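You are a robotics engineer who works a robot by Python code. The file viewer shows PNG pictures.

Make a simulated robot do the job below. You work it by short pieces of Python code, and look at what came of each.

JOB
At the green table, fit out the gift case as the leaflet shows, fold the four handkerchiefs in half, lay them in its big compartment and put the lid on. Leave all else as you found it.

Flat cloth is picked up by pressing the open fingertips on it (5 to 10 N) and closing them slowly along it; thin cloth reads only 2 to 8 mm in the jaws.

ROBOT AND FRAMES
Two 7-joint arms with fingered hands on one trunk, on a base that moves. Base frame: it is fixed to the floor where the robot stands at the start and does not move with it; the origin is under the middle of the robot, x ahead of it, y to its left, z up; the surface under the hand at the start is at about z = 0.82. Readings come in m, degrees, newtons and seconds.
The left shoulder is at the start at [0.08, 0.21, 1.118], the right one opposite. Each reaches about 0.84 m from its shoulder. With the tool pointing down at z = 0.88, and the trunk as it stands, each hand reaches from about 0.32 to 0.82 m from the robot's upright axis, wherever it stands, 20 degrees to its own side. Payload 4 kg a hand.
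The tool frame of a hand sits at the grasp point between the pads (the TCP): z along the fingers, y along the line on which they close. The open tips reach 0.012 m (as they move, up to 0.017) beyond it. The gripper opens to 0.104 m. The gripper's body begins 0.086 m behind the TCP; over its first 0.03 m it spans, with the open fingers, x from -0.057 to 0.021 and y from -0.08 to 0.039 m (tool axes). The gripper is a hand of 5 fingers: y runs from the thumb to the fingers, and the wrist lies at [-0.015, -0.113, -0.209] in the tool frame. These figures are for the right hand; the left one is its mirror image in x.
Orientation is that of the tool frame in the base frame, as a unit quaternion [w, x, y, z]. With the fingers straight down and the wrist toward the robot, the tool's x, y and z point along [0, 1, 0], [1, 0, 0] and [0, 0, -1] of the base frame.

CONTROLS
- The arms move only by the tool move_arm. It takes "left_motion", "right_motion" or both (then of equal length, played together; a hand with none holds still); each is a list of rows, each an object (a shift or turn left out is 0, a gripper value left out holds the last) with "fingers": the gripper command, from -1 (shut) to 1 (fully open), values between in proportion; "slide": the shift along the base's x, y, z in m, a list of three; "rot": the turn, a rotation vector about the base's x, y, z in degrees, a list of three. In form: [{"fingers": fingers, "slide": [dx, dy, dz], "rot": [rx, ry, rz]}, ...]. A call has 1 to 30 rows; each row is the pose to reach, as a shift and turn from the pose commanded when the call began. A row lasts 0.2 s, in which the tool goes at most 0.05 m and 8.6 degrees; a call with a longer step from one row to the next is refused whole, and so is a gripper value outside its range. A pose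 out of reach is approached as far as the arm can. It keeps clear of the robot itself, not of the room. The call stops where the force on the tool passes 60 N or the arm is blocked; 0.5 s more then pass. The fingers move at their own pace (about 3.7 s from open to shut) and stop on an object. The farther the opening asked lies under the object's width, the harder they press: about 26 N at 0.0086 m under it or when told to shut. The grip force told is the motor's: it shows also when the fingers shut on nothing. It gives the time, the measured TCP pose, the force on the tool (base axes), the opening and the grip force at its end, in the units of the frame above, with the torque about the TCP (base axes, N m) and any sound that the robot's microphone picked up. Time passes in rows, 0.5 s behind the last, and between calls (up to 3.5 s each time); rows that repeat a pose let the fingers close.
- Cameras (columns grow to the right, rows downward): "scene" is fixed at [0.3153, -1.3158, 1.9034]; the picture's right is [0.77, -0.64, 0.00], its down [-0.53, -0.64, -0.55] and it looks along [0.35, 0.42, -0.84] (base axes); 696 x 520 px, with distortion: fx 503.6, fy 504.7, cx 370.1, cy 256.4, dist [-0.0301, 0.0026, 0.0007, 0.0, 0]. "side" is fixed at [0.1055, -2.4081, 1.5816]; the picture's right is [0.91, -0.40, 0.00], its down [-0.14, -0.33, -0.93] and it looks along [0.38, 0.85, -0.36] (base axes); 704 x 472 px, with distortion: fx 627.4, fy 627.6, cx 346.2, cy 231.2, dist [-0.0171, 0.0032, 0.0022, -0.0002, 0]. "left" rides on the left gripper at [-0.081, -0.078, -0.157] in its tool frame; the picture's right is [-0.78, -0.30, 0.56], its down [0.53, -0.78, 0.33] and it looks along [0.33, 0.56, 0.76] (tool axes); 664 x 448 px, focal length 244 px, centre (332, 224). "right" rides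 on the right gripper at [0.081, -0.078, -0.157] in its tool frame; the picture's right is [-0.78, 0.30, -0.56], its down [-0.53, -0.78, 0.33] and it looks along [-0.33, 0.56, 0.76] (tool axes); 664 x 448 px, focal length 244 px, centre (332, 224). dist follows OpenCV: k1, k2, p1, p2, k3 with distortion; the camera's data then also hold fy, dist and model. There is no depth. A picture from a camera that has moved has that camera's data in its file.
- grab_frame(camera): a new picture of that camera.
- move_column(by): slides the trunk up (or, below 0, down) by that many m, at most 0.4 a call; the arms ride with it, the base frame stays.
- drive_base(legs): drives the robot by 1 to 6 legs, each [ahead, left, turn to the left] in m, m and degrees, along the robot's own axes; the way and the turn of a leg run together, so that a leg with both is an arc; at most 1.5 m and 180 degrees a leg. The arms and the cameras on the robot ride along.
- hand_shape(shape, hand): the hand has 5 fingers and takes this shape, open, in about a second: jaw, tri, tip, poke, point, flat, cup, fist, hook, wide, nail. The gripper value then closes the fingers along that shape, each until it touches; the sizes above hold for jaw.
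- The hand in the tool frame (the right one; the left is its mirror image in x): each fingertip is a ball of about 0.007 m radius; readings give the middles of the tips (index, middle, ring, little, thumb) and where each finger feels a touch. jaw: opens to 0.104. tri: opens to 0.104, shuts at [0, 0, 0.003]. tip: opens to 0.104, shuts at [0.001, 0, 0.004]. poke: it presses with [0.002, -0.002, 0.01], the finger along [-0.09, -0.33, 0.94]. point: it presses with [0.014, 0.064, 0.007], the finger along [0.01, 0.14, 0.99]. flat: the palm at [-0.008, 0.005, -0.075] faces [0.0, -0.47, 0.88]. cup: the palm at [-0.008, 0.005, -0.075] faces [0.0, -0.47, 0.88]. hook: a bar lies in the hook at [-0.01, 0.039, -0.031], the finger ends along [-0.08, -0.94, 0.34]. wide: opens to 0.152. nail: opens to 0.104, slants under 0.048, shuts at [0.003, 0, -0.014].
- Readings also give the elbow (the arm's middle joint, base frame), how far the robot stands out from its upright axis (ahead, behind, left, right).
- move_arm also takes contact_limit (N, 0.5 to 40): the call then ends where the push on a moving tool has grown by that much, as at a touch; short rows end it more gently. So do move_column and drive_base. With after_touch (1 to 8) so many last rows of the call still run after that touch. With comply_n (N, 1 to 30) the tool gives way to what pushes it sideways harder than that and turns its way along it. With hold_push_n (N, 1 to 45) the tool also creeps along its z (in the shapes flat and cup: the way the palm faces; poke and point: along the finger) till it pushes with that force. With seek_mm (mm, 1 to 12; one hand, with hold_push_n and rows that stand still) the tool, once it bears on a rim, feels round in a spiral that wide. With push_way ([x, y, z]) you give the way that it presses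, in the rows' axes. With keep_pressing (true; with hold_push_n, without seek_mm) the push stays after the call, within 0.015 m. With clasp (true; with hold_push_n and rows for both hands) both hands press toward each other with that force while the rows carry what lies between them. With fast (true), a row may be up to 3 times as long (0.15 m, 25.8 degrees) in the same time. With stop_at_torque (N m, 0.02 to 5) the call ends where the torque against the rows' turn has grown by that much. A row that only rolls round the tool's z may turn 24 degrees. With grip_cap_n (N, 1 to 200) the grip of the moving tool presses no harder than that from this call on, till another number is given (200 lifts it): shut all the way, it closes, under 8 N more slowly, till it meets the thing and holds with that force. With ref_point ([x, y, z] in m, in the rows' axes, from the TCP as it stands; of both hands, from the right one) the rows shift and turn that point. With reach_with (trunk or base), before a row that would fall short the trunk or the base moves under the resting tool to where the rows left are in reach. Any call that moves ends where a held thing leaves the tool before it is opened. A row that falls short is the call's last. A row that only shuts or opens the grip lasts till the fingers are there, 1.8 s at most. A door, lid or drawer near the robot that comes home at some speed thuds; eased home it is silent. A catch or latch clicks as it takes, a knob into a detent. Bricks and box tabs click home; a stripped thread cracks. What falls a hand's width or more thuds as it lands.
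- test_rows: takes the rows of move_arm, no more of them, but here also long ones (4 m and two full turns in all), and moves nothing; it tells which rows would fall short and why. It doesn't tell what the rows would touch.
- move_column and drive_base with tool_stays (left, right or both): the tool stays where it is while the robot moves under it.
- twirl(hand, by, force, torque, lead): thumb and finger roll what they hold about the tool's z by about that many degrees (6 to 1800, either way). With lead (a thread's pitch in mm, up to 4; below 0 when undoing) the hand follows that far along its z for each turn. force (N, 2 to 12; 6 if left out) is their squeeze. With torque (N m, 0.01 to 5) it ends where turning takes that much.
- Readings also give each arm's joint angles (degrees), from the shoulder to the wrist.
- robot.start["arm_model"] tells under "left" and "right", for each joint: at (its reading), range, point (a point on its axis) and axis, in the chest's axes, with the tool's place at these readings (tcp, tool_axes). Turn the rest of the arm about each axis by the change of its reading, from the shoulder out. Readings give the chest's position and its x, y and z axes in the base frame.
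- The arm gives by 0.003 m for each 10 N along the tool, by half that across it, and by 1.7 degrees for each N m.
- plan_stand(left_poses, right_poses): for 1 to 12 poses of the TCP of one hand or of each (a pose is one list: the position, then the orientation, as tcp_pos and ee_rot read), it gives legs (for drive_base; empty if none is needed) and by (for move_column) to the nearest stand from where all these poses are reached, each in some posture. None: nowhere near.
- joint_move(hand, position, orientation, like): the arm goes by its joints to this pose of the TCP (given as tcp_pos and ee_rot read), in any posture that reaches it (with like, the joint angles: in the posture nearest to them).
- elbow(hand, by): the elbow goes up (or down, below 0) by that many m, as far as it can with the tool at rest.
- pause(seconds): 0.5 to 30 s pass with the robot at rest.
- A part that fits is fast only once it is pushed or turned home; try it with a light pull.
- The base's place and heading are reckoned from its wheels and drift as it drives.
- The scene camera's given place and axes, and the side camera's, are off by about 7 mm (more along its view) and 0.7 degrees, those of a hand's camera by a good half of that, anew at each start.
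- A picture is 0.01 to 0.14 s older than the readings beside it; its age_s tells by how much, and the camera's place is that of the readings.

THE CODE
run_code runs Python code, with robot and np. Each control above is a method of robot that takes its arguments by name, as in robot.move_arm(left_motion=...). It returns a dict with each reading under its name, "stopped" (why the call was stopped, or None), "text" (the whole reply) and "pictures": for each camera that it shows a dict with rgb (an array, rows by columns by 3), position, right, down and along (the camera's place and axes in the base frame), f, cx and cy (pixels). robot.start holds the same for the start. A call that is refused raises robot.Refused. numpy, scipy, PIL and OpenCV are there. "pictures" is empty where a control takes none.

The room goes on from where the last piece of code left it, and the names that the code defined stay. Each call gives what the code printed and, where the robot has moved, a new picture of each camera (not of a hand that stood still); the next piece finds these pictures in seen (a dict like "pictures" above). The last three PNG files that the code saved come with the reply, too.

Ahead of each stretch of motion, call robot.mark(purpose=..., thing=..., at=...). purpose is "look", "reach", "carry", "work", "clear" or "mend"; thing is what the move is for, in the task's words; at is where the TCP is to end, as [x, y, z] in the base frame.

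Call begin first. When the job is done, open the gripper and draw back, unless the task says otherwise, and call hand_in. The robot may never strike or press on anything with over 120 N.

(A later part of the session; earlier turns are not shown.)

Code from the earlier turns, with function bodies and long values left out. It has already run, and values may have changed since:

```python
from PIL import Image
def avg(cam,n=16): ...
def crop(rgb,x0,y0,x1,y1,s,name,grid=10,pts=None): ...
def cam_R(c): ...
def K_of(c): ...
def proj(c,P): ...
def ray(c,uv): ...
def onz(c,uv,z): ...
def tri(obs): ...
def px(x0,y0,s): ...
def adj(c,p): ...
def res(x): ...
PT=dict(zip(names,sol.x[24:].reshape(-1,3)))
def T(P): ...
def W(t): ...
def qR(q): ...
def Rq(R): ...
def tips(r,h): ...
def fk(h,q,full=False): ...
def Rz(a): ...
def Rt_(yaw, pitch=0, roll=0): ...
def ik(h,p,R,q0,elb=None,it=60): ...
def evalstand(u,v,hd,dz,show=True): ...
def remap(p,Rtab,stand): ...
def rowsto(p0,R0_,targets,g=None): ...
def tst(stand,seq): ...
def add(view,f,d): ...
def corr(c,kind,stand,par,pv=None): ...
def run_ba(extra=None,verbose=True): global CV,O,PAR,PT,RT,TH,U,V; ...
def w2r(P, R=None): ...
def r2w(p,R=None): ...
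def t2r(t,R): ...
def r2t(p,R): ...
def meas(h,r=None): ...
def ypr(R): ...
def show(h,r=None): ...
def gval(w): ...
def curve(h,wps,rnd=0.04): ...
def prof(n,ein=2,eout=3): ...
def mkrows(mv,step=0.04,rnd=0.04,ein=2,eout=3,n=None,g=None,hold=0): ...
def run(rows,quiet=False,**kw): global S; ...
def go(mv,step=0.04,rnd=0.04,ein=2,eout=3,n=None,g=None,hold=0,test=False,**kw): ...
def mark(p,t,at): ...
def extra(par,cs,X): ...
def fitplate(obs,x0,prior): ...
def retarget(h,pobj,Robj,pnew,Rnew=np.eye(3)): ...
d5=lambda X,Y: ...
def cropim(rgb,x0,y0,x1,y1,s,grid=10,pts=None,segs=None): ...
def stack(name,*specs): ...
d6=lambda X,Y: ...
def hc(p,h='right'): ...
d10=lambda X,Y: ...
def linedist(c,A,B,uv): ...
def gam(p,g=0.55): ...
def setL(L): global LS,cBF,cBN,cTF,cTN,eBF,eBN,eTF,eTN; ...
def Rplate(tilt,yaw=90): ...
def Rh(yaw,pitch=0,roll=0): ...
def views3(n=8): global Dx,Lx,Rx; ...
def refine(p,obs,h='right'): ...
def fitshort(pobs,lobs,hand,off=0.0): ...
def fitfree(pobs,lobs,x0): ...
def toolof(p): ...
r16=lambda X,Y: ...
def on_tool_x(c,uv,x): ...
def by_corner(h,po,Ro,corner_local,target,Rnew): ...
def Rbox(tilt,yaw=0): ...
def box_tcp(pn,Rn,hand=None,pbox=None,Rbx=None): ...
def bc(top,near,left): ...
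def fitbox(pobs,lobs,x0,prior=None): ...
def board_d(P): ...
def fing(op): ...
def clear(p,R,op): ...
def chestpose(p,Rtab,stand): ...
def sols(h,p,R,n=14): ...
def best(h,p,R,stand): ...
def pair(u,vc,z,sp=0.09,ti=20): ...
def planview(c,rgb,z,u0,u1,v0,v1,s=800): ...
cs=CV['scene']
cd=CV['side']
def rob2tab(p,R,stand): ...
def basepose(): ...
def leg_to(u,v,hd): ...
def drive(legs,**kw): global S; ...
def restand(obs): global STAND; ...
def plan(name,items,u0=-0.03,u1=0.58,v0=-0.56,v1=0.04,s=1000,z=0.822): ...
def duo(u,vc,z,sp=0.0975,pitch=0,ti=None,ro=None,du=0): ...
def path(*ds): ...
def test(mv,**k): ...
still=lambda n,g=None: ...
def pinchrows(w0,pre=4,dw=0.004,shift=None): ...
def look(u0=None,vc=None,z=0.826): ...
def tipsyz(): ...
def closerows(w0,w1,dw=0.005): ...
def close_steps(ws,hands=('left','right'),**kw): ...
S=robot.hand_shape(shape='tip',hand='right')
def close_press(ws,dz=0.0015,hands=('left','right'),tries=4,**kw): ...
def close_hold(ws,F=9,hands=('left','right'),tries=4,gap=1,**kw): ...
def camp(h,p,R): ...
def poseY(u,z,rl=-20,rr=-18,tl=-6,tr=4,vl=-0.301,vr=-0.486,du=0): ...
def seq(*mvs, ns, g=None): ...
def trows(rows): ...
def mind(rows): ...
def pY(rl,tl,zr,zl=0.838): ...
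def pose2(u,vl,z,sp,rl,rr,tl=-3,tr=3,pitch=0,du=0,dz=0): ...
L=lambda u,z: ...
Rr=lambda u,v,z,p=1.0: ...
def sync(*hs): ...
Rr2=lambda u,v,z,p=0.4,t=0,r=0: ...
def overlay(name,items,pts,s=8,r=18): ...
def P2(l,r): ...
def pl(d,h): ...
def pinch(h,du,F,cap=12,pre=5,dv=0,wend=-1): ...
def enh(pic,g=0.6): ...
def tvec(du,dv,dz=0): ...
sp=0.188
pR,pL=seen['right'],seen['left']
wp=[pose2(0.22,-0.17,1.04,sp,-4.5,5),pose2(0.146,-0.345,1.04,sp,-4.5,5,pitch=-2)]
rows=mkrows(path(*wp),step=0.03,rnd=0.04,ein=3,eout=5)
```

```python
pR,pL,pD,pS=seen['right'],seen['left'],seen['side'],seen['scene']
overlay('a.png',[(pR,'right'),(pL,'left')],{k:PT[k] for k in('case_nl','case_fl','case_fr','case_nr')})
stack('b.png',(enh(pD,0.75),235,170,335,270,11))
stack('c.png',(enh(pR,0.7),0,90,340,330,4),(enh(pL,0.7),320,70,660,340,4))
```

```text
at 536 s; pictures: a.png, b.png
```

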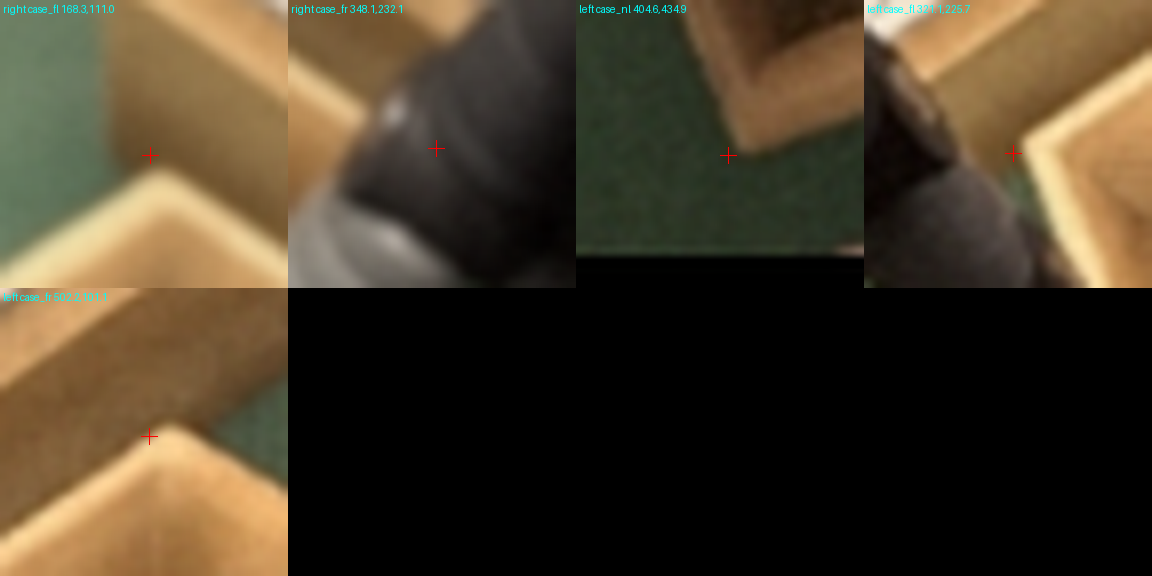

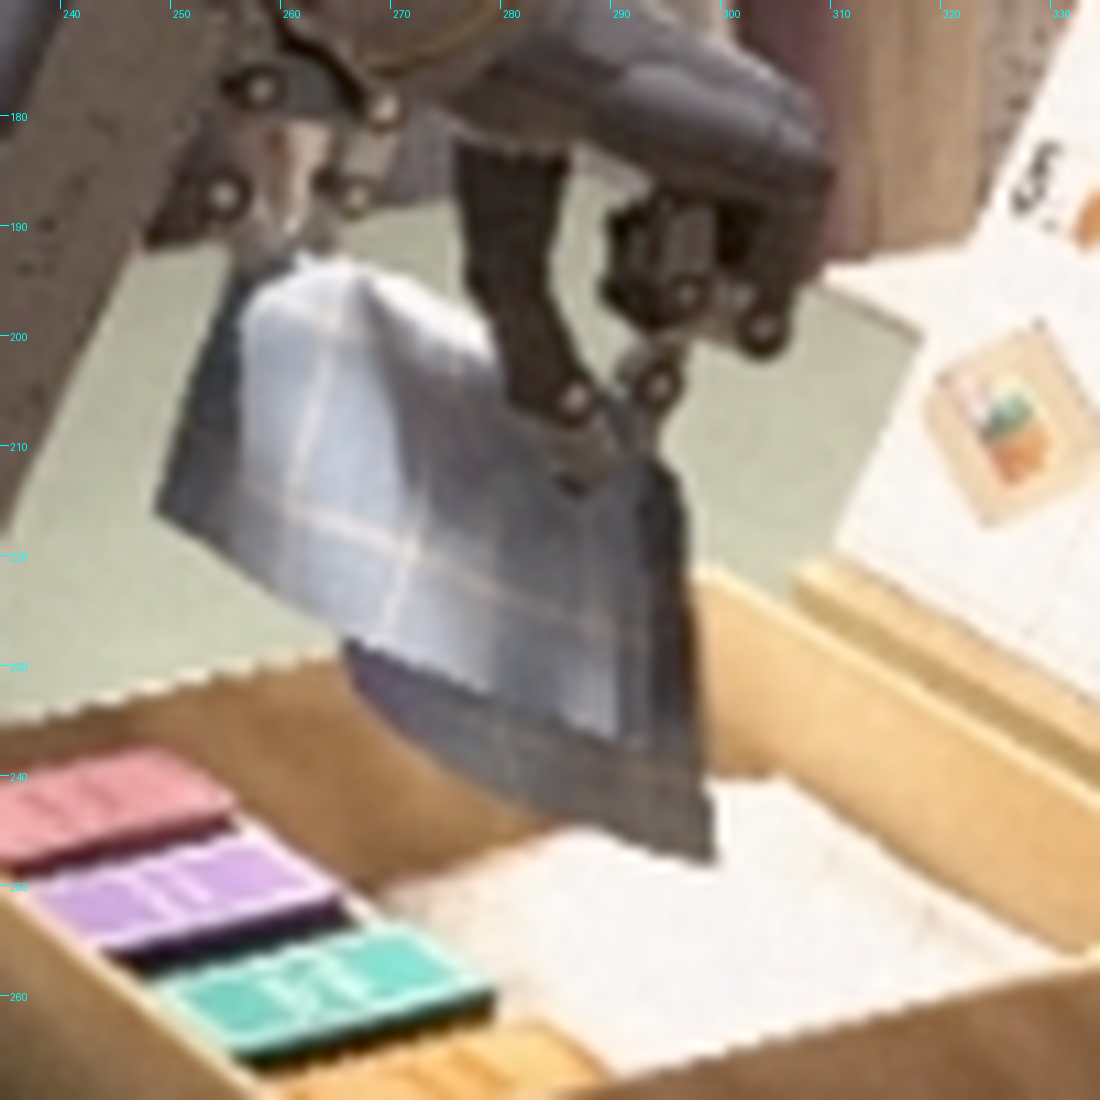

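```python
restand([(pR,'right','case_fl',(169.6,112.2)),(pL,'left','case_nl',(406.6,435.2)),(pL,'left','case_fl',(321.3,224.4)),(pL,'left','case_fr',(504.6,99.3))])
for h in('left','right'): show(h)
cR,cL=hc(pR),hc(pL,'left')
for nm,ob in [('near left',[(cR,(6,178)),(cL,(354,330)),(cd,(248.2,215.6))]),('near right',[(cR,(301.5,307)),(cL,(603,165)),(cd,(290.6,236.3))])]:
    P,e=tri(ob); print(nm,T(P).round(4),np.round(e,1).tolist())
for v in(-0.84,-0.85,-0.86):
    o,d=ray(cd,(299.2,247.6)); 
    o_t=T(o); d_t=T(o+d)-o_t; print(v,(o_t+d_t*(v-o_t[1])/d_t[1]).round(4))
for v in(-0.62,-0.66,-0.70):
    o,d=ray(cd,(266,232)); 
    o_t=T(o); d_t=T(o+d)-o_t; print(v,(o_t+d_t*(v-o_t[1])/d_t[1]).round(4))
stack('a.png',(enh(pR,0.7),0,90,340,330,4))
stack('b.png',(enh(pL,0.7),320,70,660,340,4))
stack('c.png',(enh(pS,0.7),260,200,400,330,8))
```

```text
drift [0.0004 0.0017] 0.07 rms 1.38 0.48 [ 0.1  0.1  0.  -0.4  1.1  0.7 -0.2  0.8]
base [-0.2415 -0.5665  0.272 ]
left tcp [ 0.1449 -0.6307  1.0348] yaw,aboutV,aboutU [-2.83 -2.05 -4.33] cmd [ 0.1449 -0.6307  1.0348] [-2.83 -2.05 -4.33] F [ 0.3 -0.9 -1.4] M [ 0.34 -0.02 -0.1 ] w 0.0084 grip 12.3
right tcp [ 0.1429 -0.8205  1.0338] yaw,aboutV,aboutU [ 3.2  -1.62  5.29] cmd [ 0.1429 -0.8205  1.0338] [ 3.2  -1.62  5.29] F [ 0.1  0.6 -1.8] M [-0.1   0.03  0.17] w 0.0011 grip 12.1
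near left [ 0.1149 -0.5956  0.9545] [[0.3, -1.0], [0.6, 0.6], [-0.0, 0.0]]
near right [ 0.1313 -0.8374  0.9667] [[-0.7, 0.7], [1.5, 3.1], [1.1, -0.6]]
Traceback (most recent call last):
  File "code227", line 7, in <module>
    o,d=ray(cd,(299.2,247.6));
    ^^^
ValueError: too many values to unpack (expected 2)
at 536 s; pictures: none, as the robot has not moved
```

```python
def onv(c,uv,v):
    d=np.array(ray(c,uv)).reshape(-1)[:3]; o=np.array(c['position']); o_t=T(o); d_t=T(o+d)-o_t; return (o_t+d_t*(v-o_t[1])/d_t[1]).round(4)
for v in(-0.84,-0.85,-0.86): print(onv(cd,(299.2,247.6),v))
for v in(-0.62,-0.66,-0.70): print(onv(cd,(266,232),v))
stack('a.png',(enh(pR,0.7),0,90,340,330,4))
stack('b.png',(enh(pL,0.7),320,70,660,340,4))
stack('c.png',(enh(pS,0.7),260,200,400,330,8))
```

```text
[ 0.1515 -0.84    0.9282]
[ 0.1461 -0.85    0.933 ]
[ 0.1406 -0.86    0.9377]
[ 0.1589 -0.62    0.9007]
[ 0.1399 -0.66    0.9177]
[ 0.121  -0.7     0.9348]
at 536 s; pictures: a.png, b.png, c.png
```

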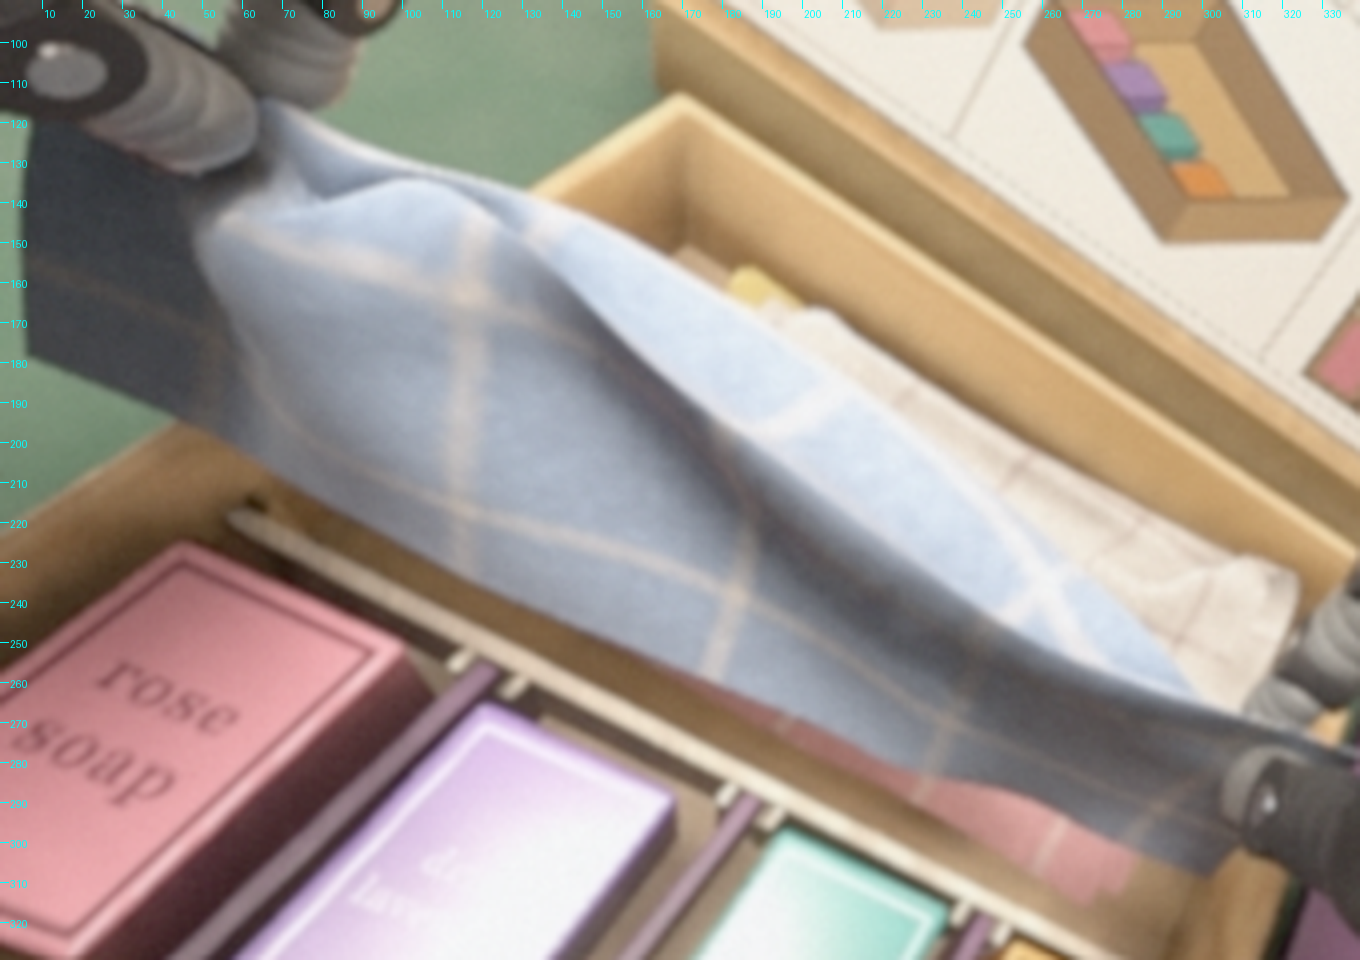

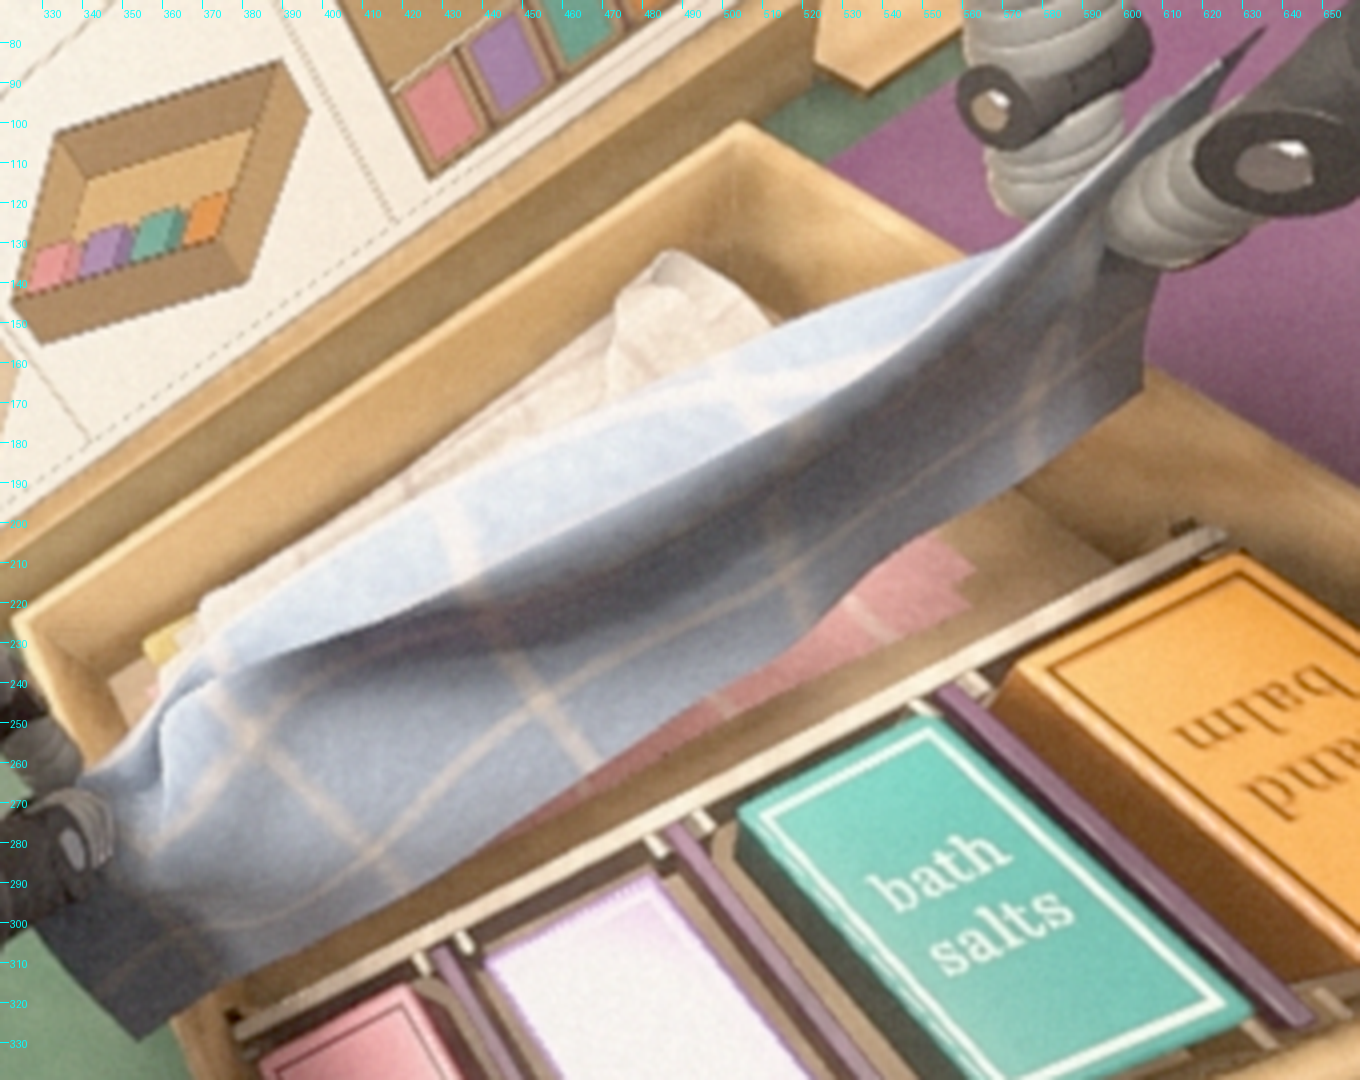

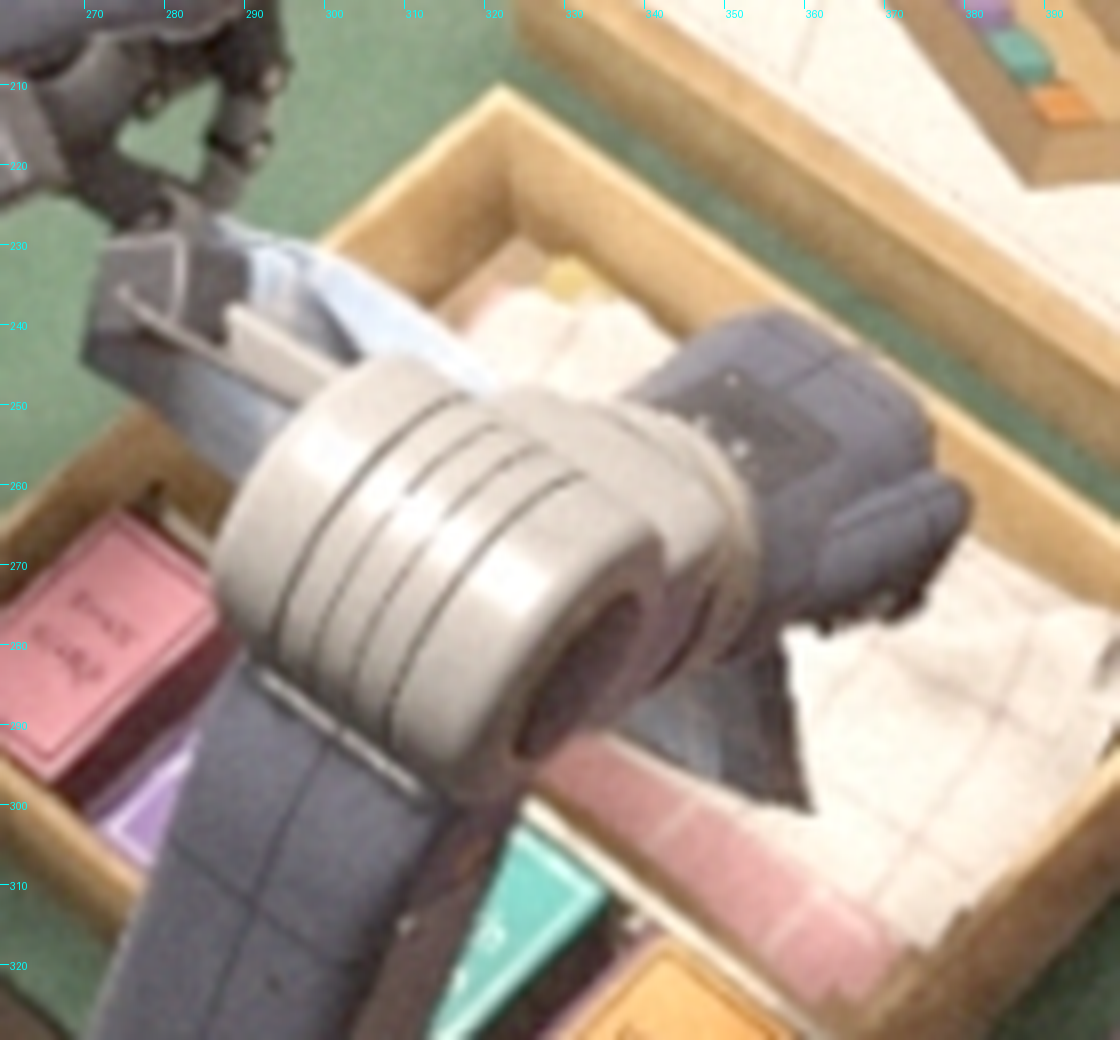

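```python
P,e=tri([(cs,(361,300.7)),(cd,(299.2,247.6))]); print(T(P).round(4),np.round(e,1).tolist())
VL=-0.642; VR=-0.830
L=[(0.154,0.985,-3),(0.156,0.950,-4),(0.178,0.918,-9),(0.215,0.890,-16),(0.230,0.880,-19)]
R_=[(0.146,0.985,-3),(0.147,0.946,-4),(0.160,0.905,-9),(0.196,0.885,-16),(0.212,0.877,-19)]
wp=[P2((a[0],VL,a[1],-3,a[2],-4.5),(b[0],VR,b[1],3,b[2],5)) for a,b in zip(L,R_)]
rows=seq(*wp,ns=[3,2,4,4,3])
print(mind(rows))
if trows(rows):
    r=run(rows); tipsyz()
    print(T(r2w(S['right_elbow'])),T(r2w(S['left_elbow'])))
    look(0.06,-0.736,0.845)
```

```text
[ 0.1533 -0.8387  0.9276] [[-0.4, 0.2], [0.3, -0.1]]
[0.063 0.063 0.062 0.063 0.063 0.064 0.065 0.066 0.067 0.067 0.068 0.068 0.068 0.068 0.068 0.069]
['every row is in reach']
left tcp [ 0.23   -0.6411  0.8801] yaw,aboutV,aboutU [ -3.06 -18.69  -4.57] cmd [ 0.23  -0.642  0.88 ] [ -3.  -19.   -4.5] F [-0.3  0.5 -0.3] M [ 0.06 -0.03 -0.19] w 0.0084 grip 12.2
right tcp [ 0.2119 -0.8287  0.8769] yaw,aboutV,aboutU [  2.89 -18.67   4.84] cmd [ 0.212 -0.83   0.877] [  3. -19.   5.] F [-0.8 -0.2 -0.4] M [-0.05 -0.09  0.2 ] w 0.0011 grip 12.1
t 539.9 rows 16 stopped: None ["left joints allow a turn about the tool's z of: [360.0, -120.0]", "right joints allow a turn about the tool's z of: [90.0, -270.0]"]
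L [[-0.0024, 0.007, 0.0011], [0.0079, -0.0038, -0.0587], [-0.0008, -0.009, 0.0028]] R [[0.0018, 0.0019, 0.004], [-0.0083, -0.0024, -0.0578], [-0.0002, -0.0129, 0.0033]]
[-0.2119 -0.7169  0.966 ] [ 0.1295 -0.3499  1.191 ]
at 540 s; pictures: scene, right, left, side, a.png, c.png
```

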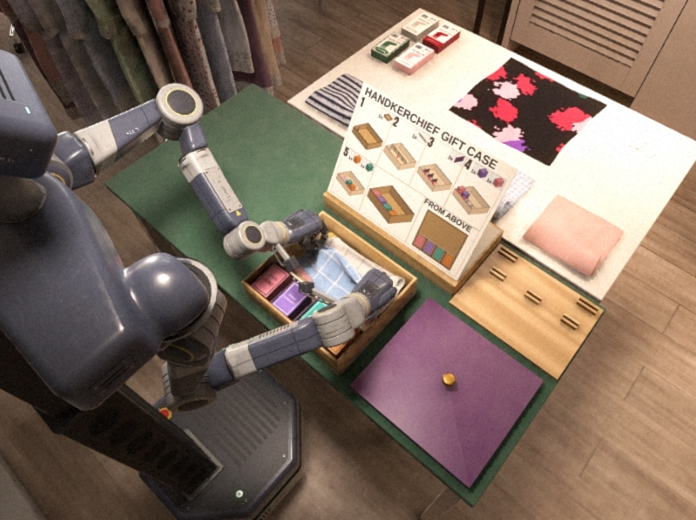

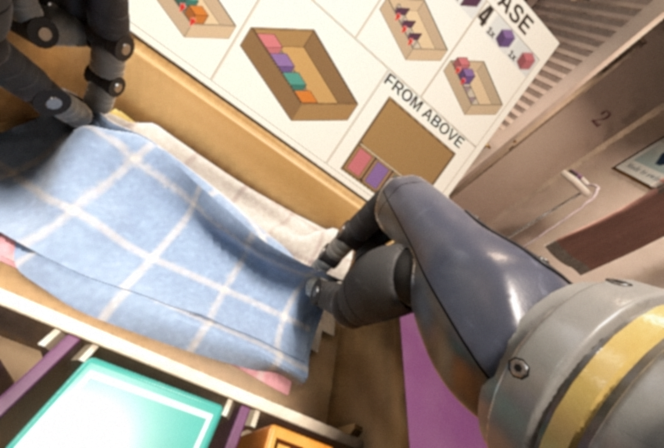

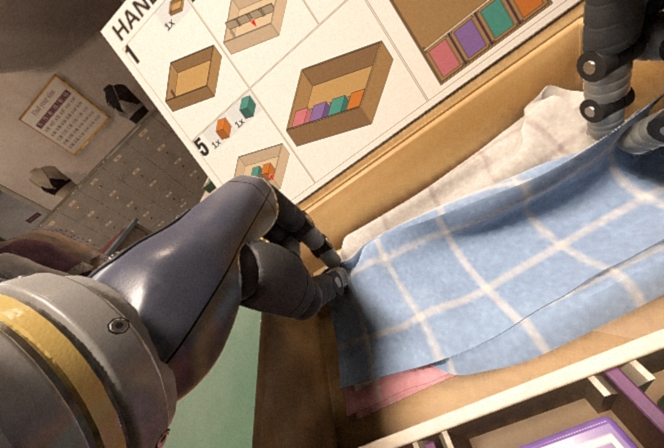

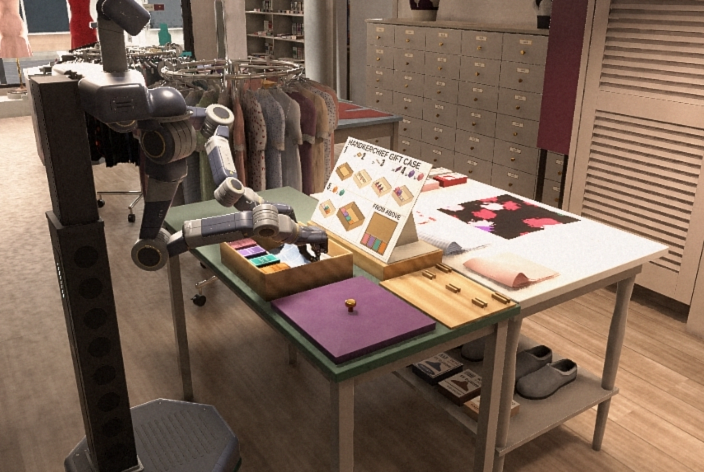

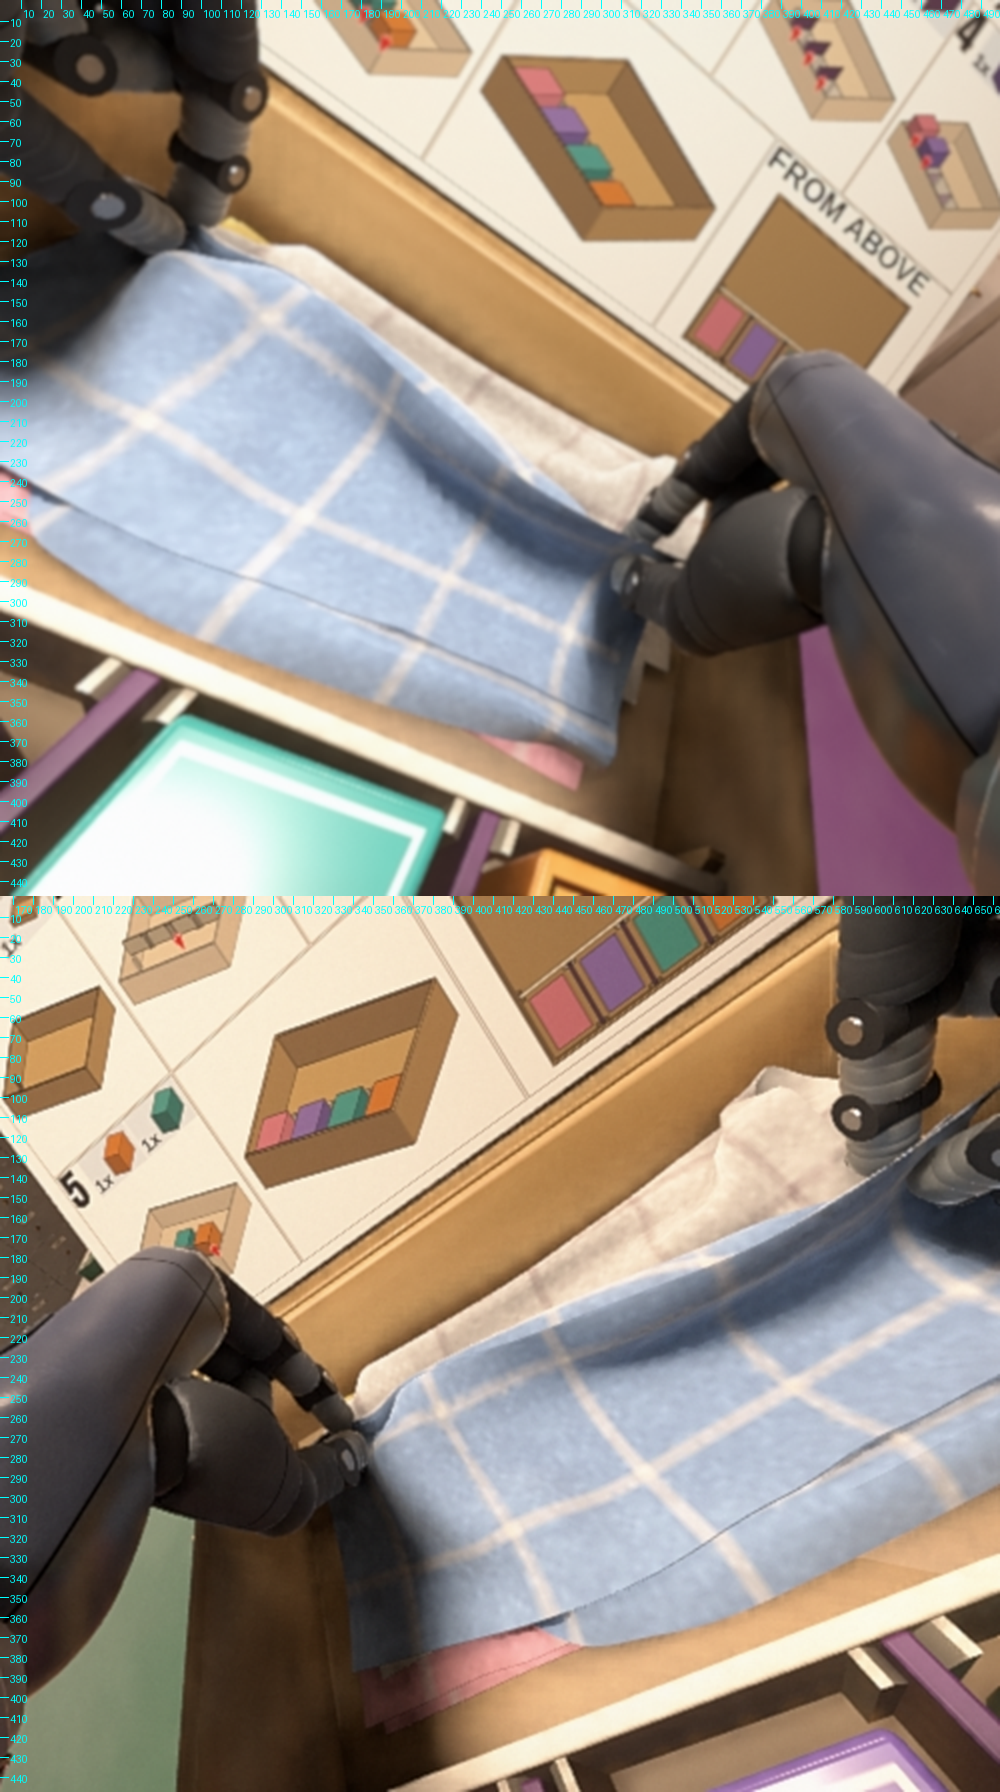

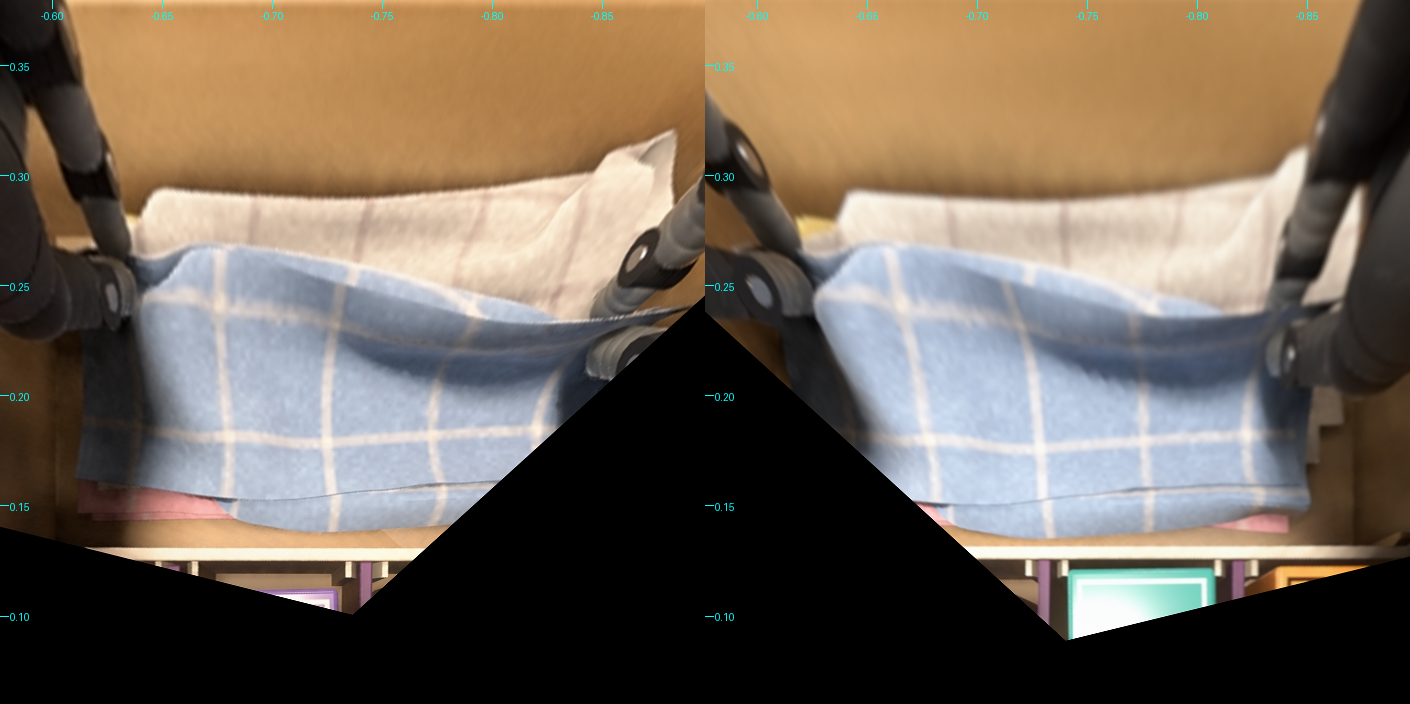

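```python
rows=mkrows(path(P2((0.249,VL,0.880,-3,-21,-4.5),(0.233,VR,0.878,3,-21,5))),step=0.008,ein=1,eout=2)
if trows(rows):
    r=run(rows,contact_limit=10)
    look(0.06,-0.736,0.845)
```

```text
['every row is in reach']
left tcp [ 0.2491 -0.6413  0.8794] yaw,aboutV,aboutU [ -2.92 -20.73  -4.79] cmd [ 0.249 -0.642  0.88 ] [ -3.  -21.   -4.5] F [-0.3 -2.  -1.4] M [ 0.14 -0.26  0.26] w 0.0084 grip 12.1
right tcp [ 0.2332 -0.829   0.8782] yaw,aboutV,aboutU [  2.91 -20.68   4.98] cmd [ 0.233 -0.83   0.878] [  3. -21.   5.] F [ 1.7 -0.5 -0.2] M [ 0.    0.21 -0.04] w 0.0011 grip 12.0
t 541.3 rows 5 stopped: None ["left joints allow a turn about the tool's z of: [360.0, -110.0]", "right joints allow a turn about the tool's z of: [80.0, -270.0]"]
at 541 s; pictures: scene, right, left, side, a.png, c.png
```

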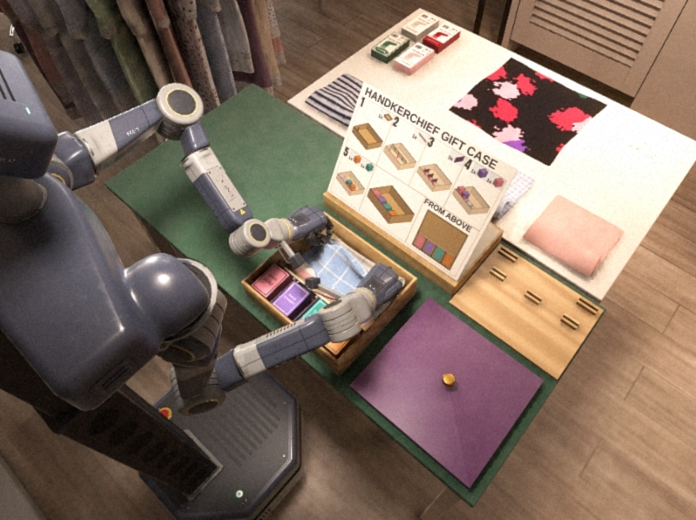

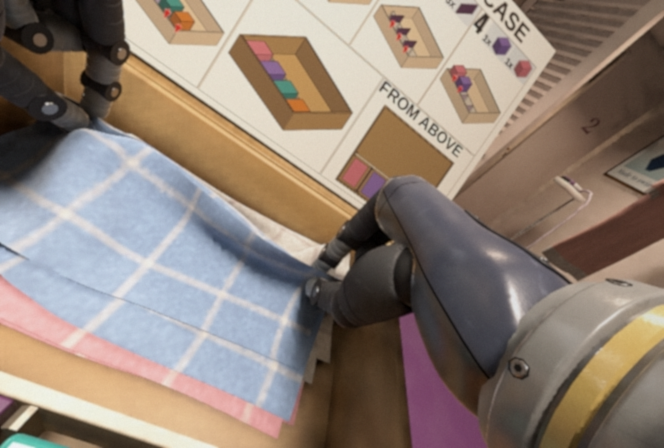

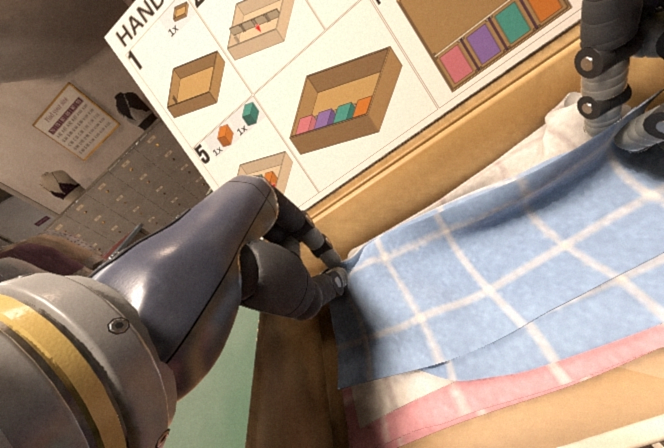

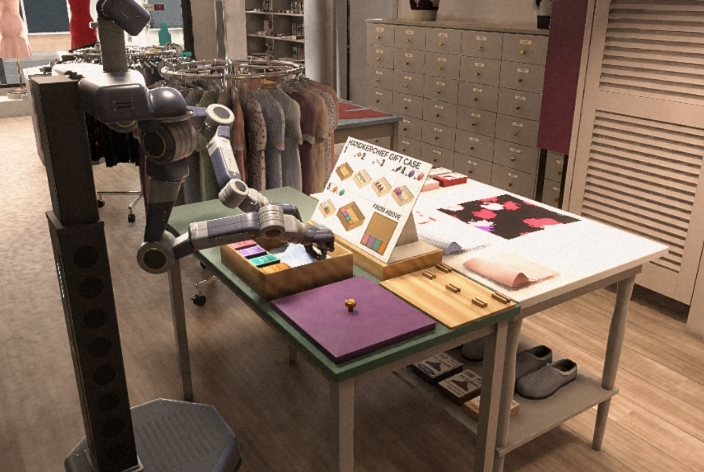

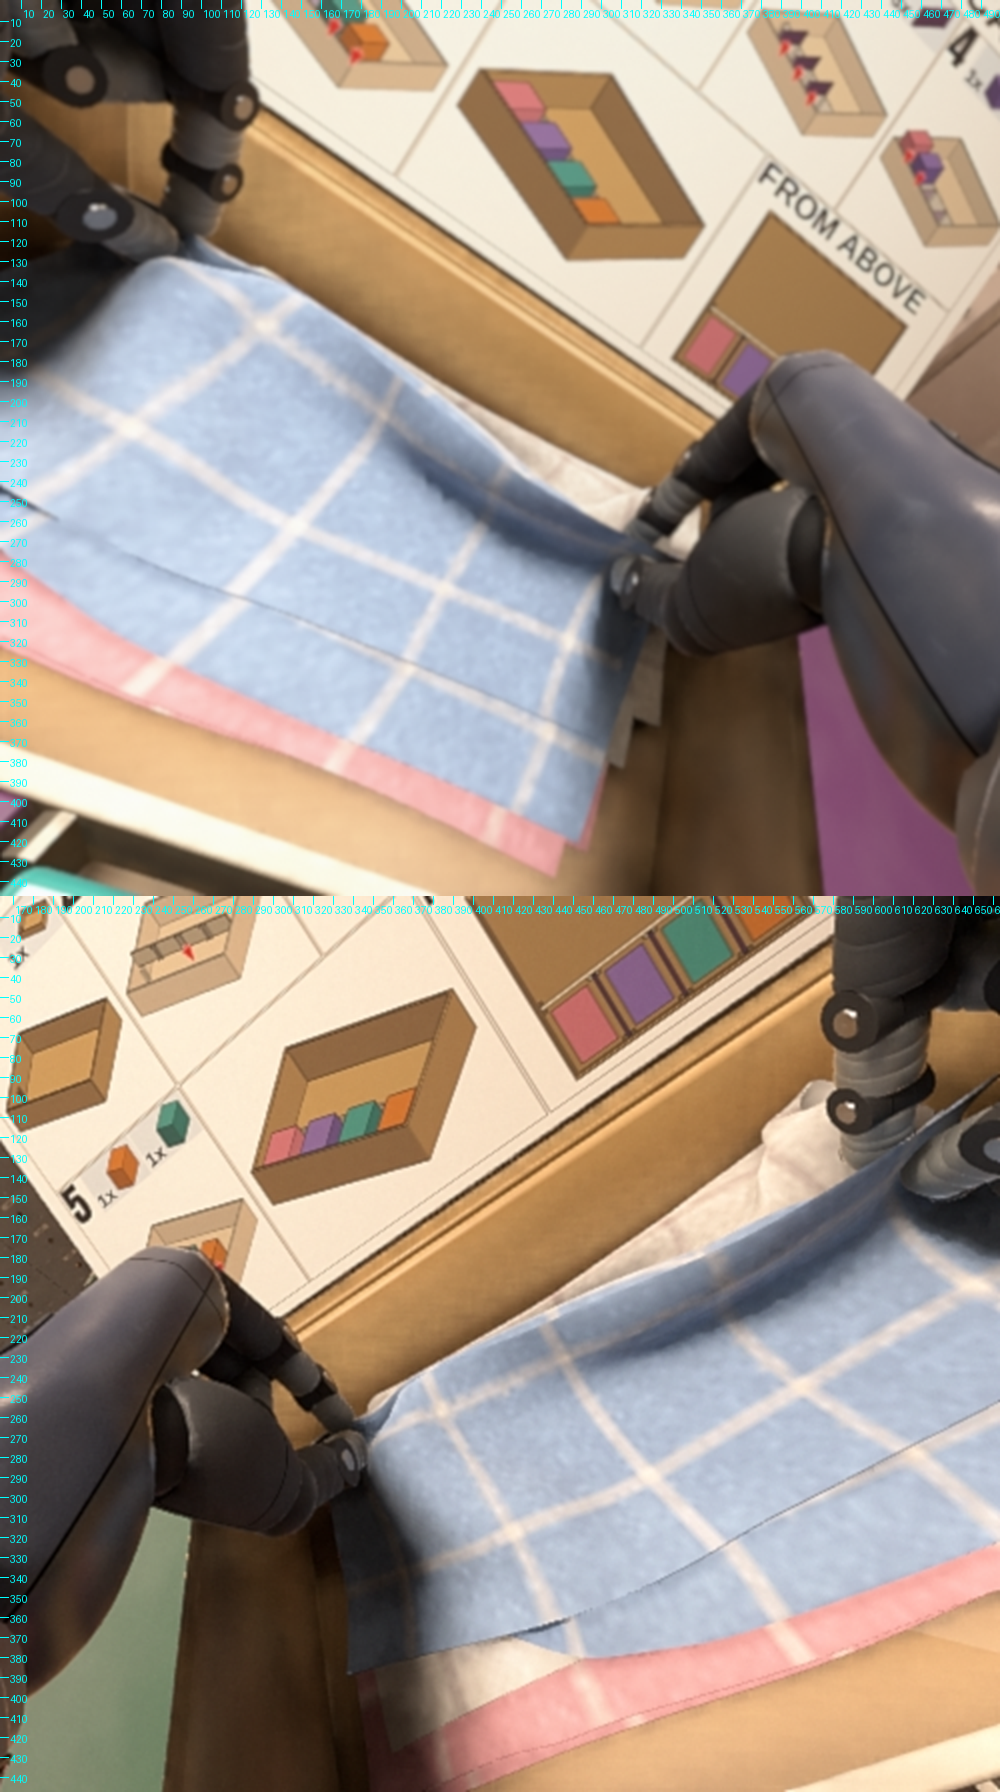

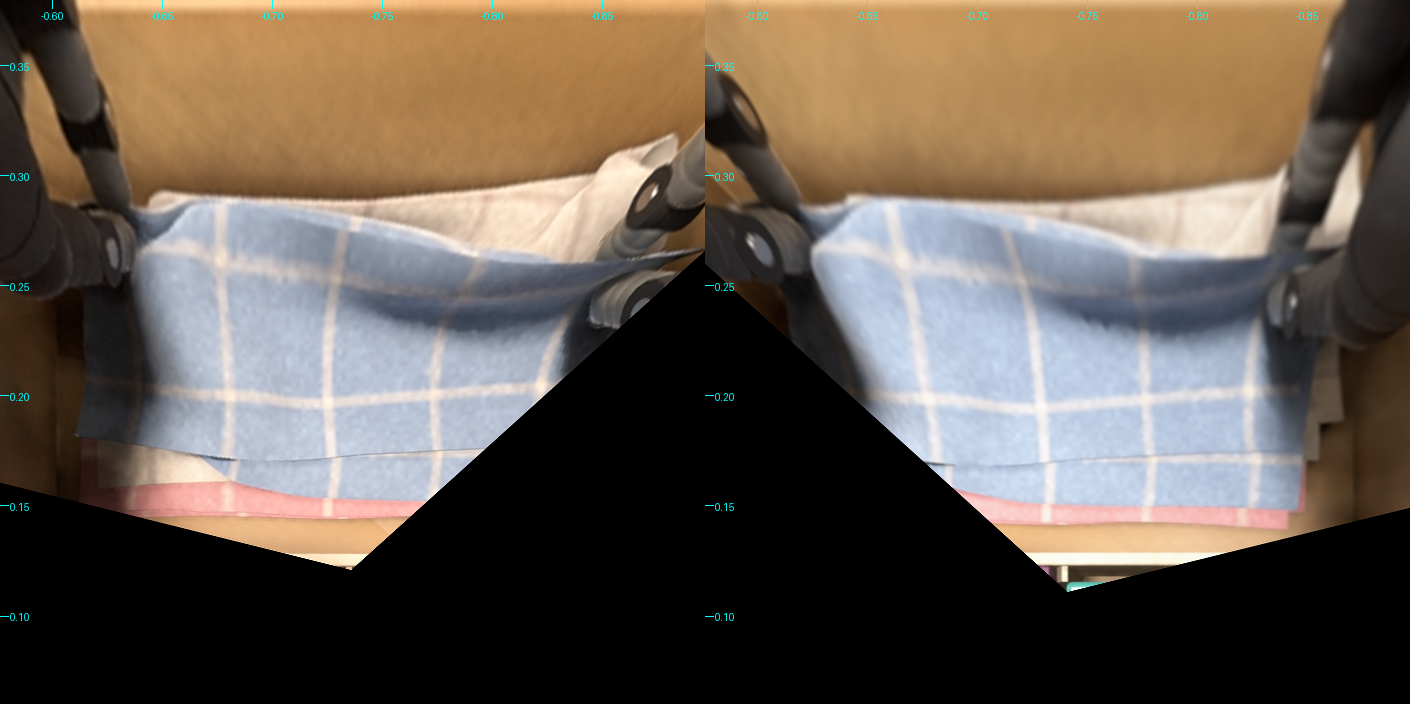

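```python
Lz,_=avg('left',8); Rz_,_=avg('right',8)
stack('a.png',(enh(Lz,0.9),320,300,520,430,7))
stack('b.png',(enh(Rz_,0.9),0,190,130,350,7))
sc,_=avg('scene',8); stack('c.png',(enh(sc,0.8),275,225,365,305,13))
```

```text
at 541 s; pictures: a.png, b.png, c.png
```

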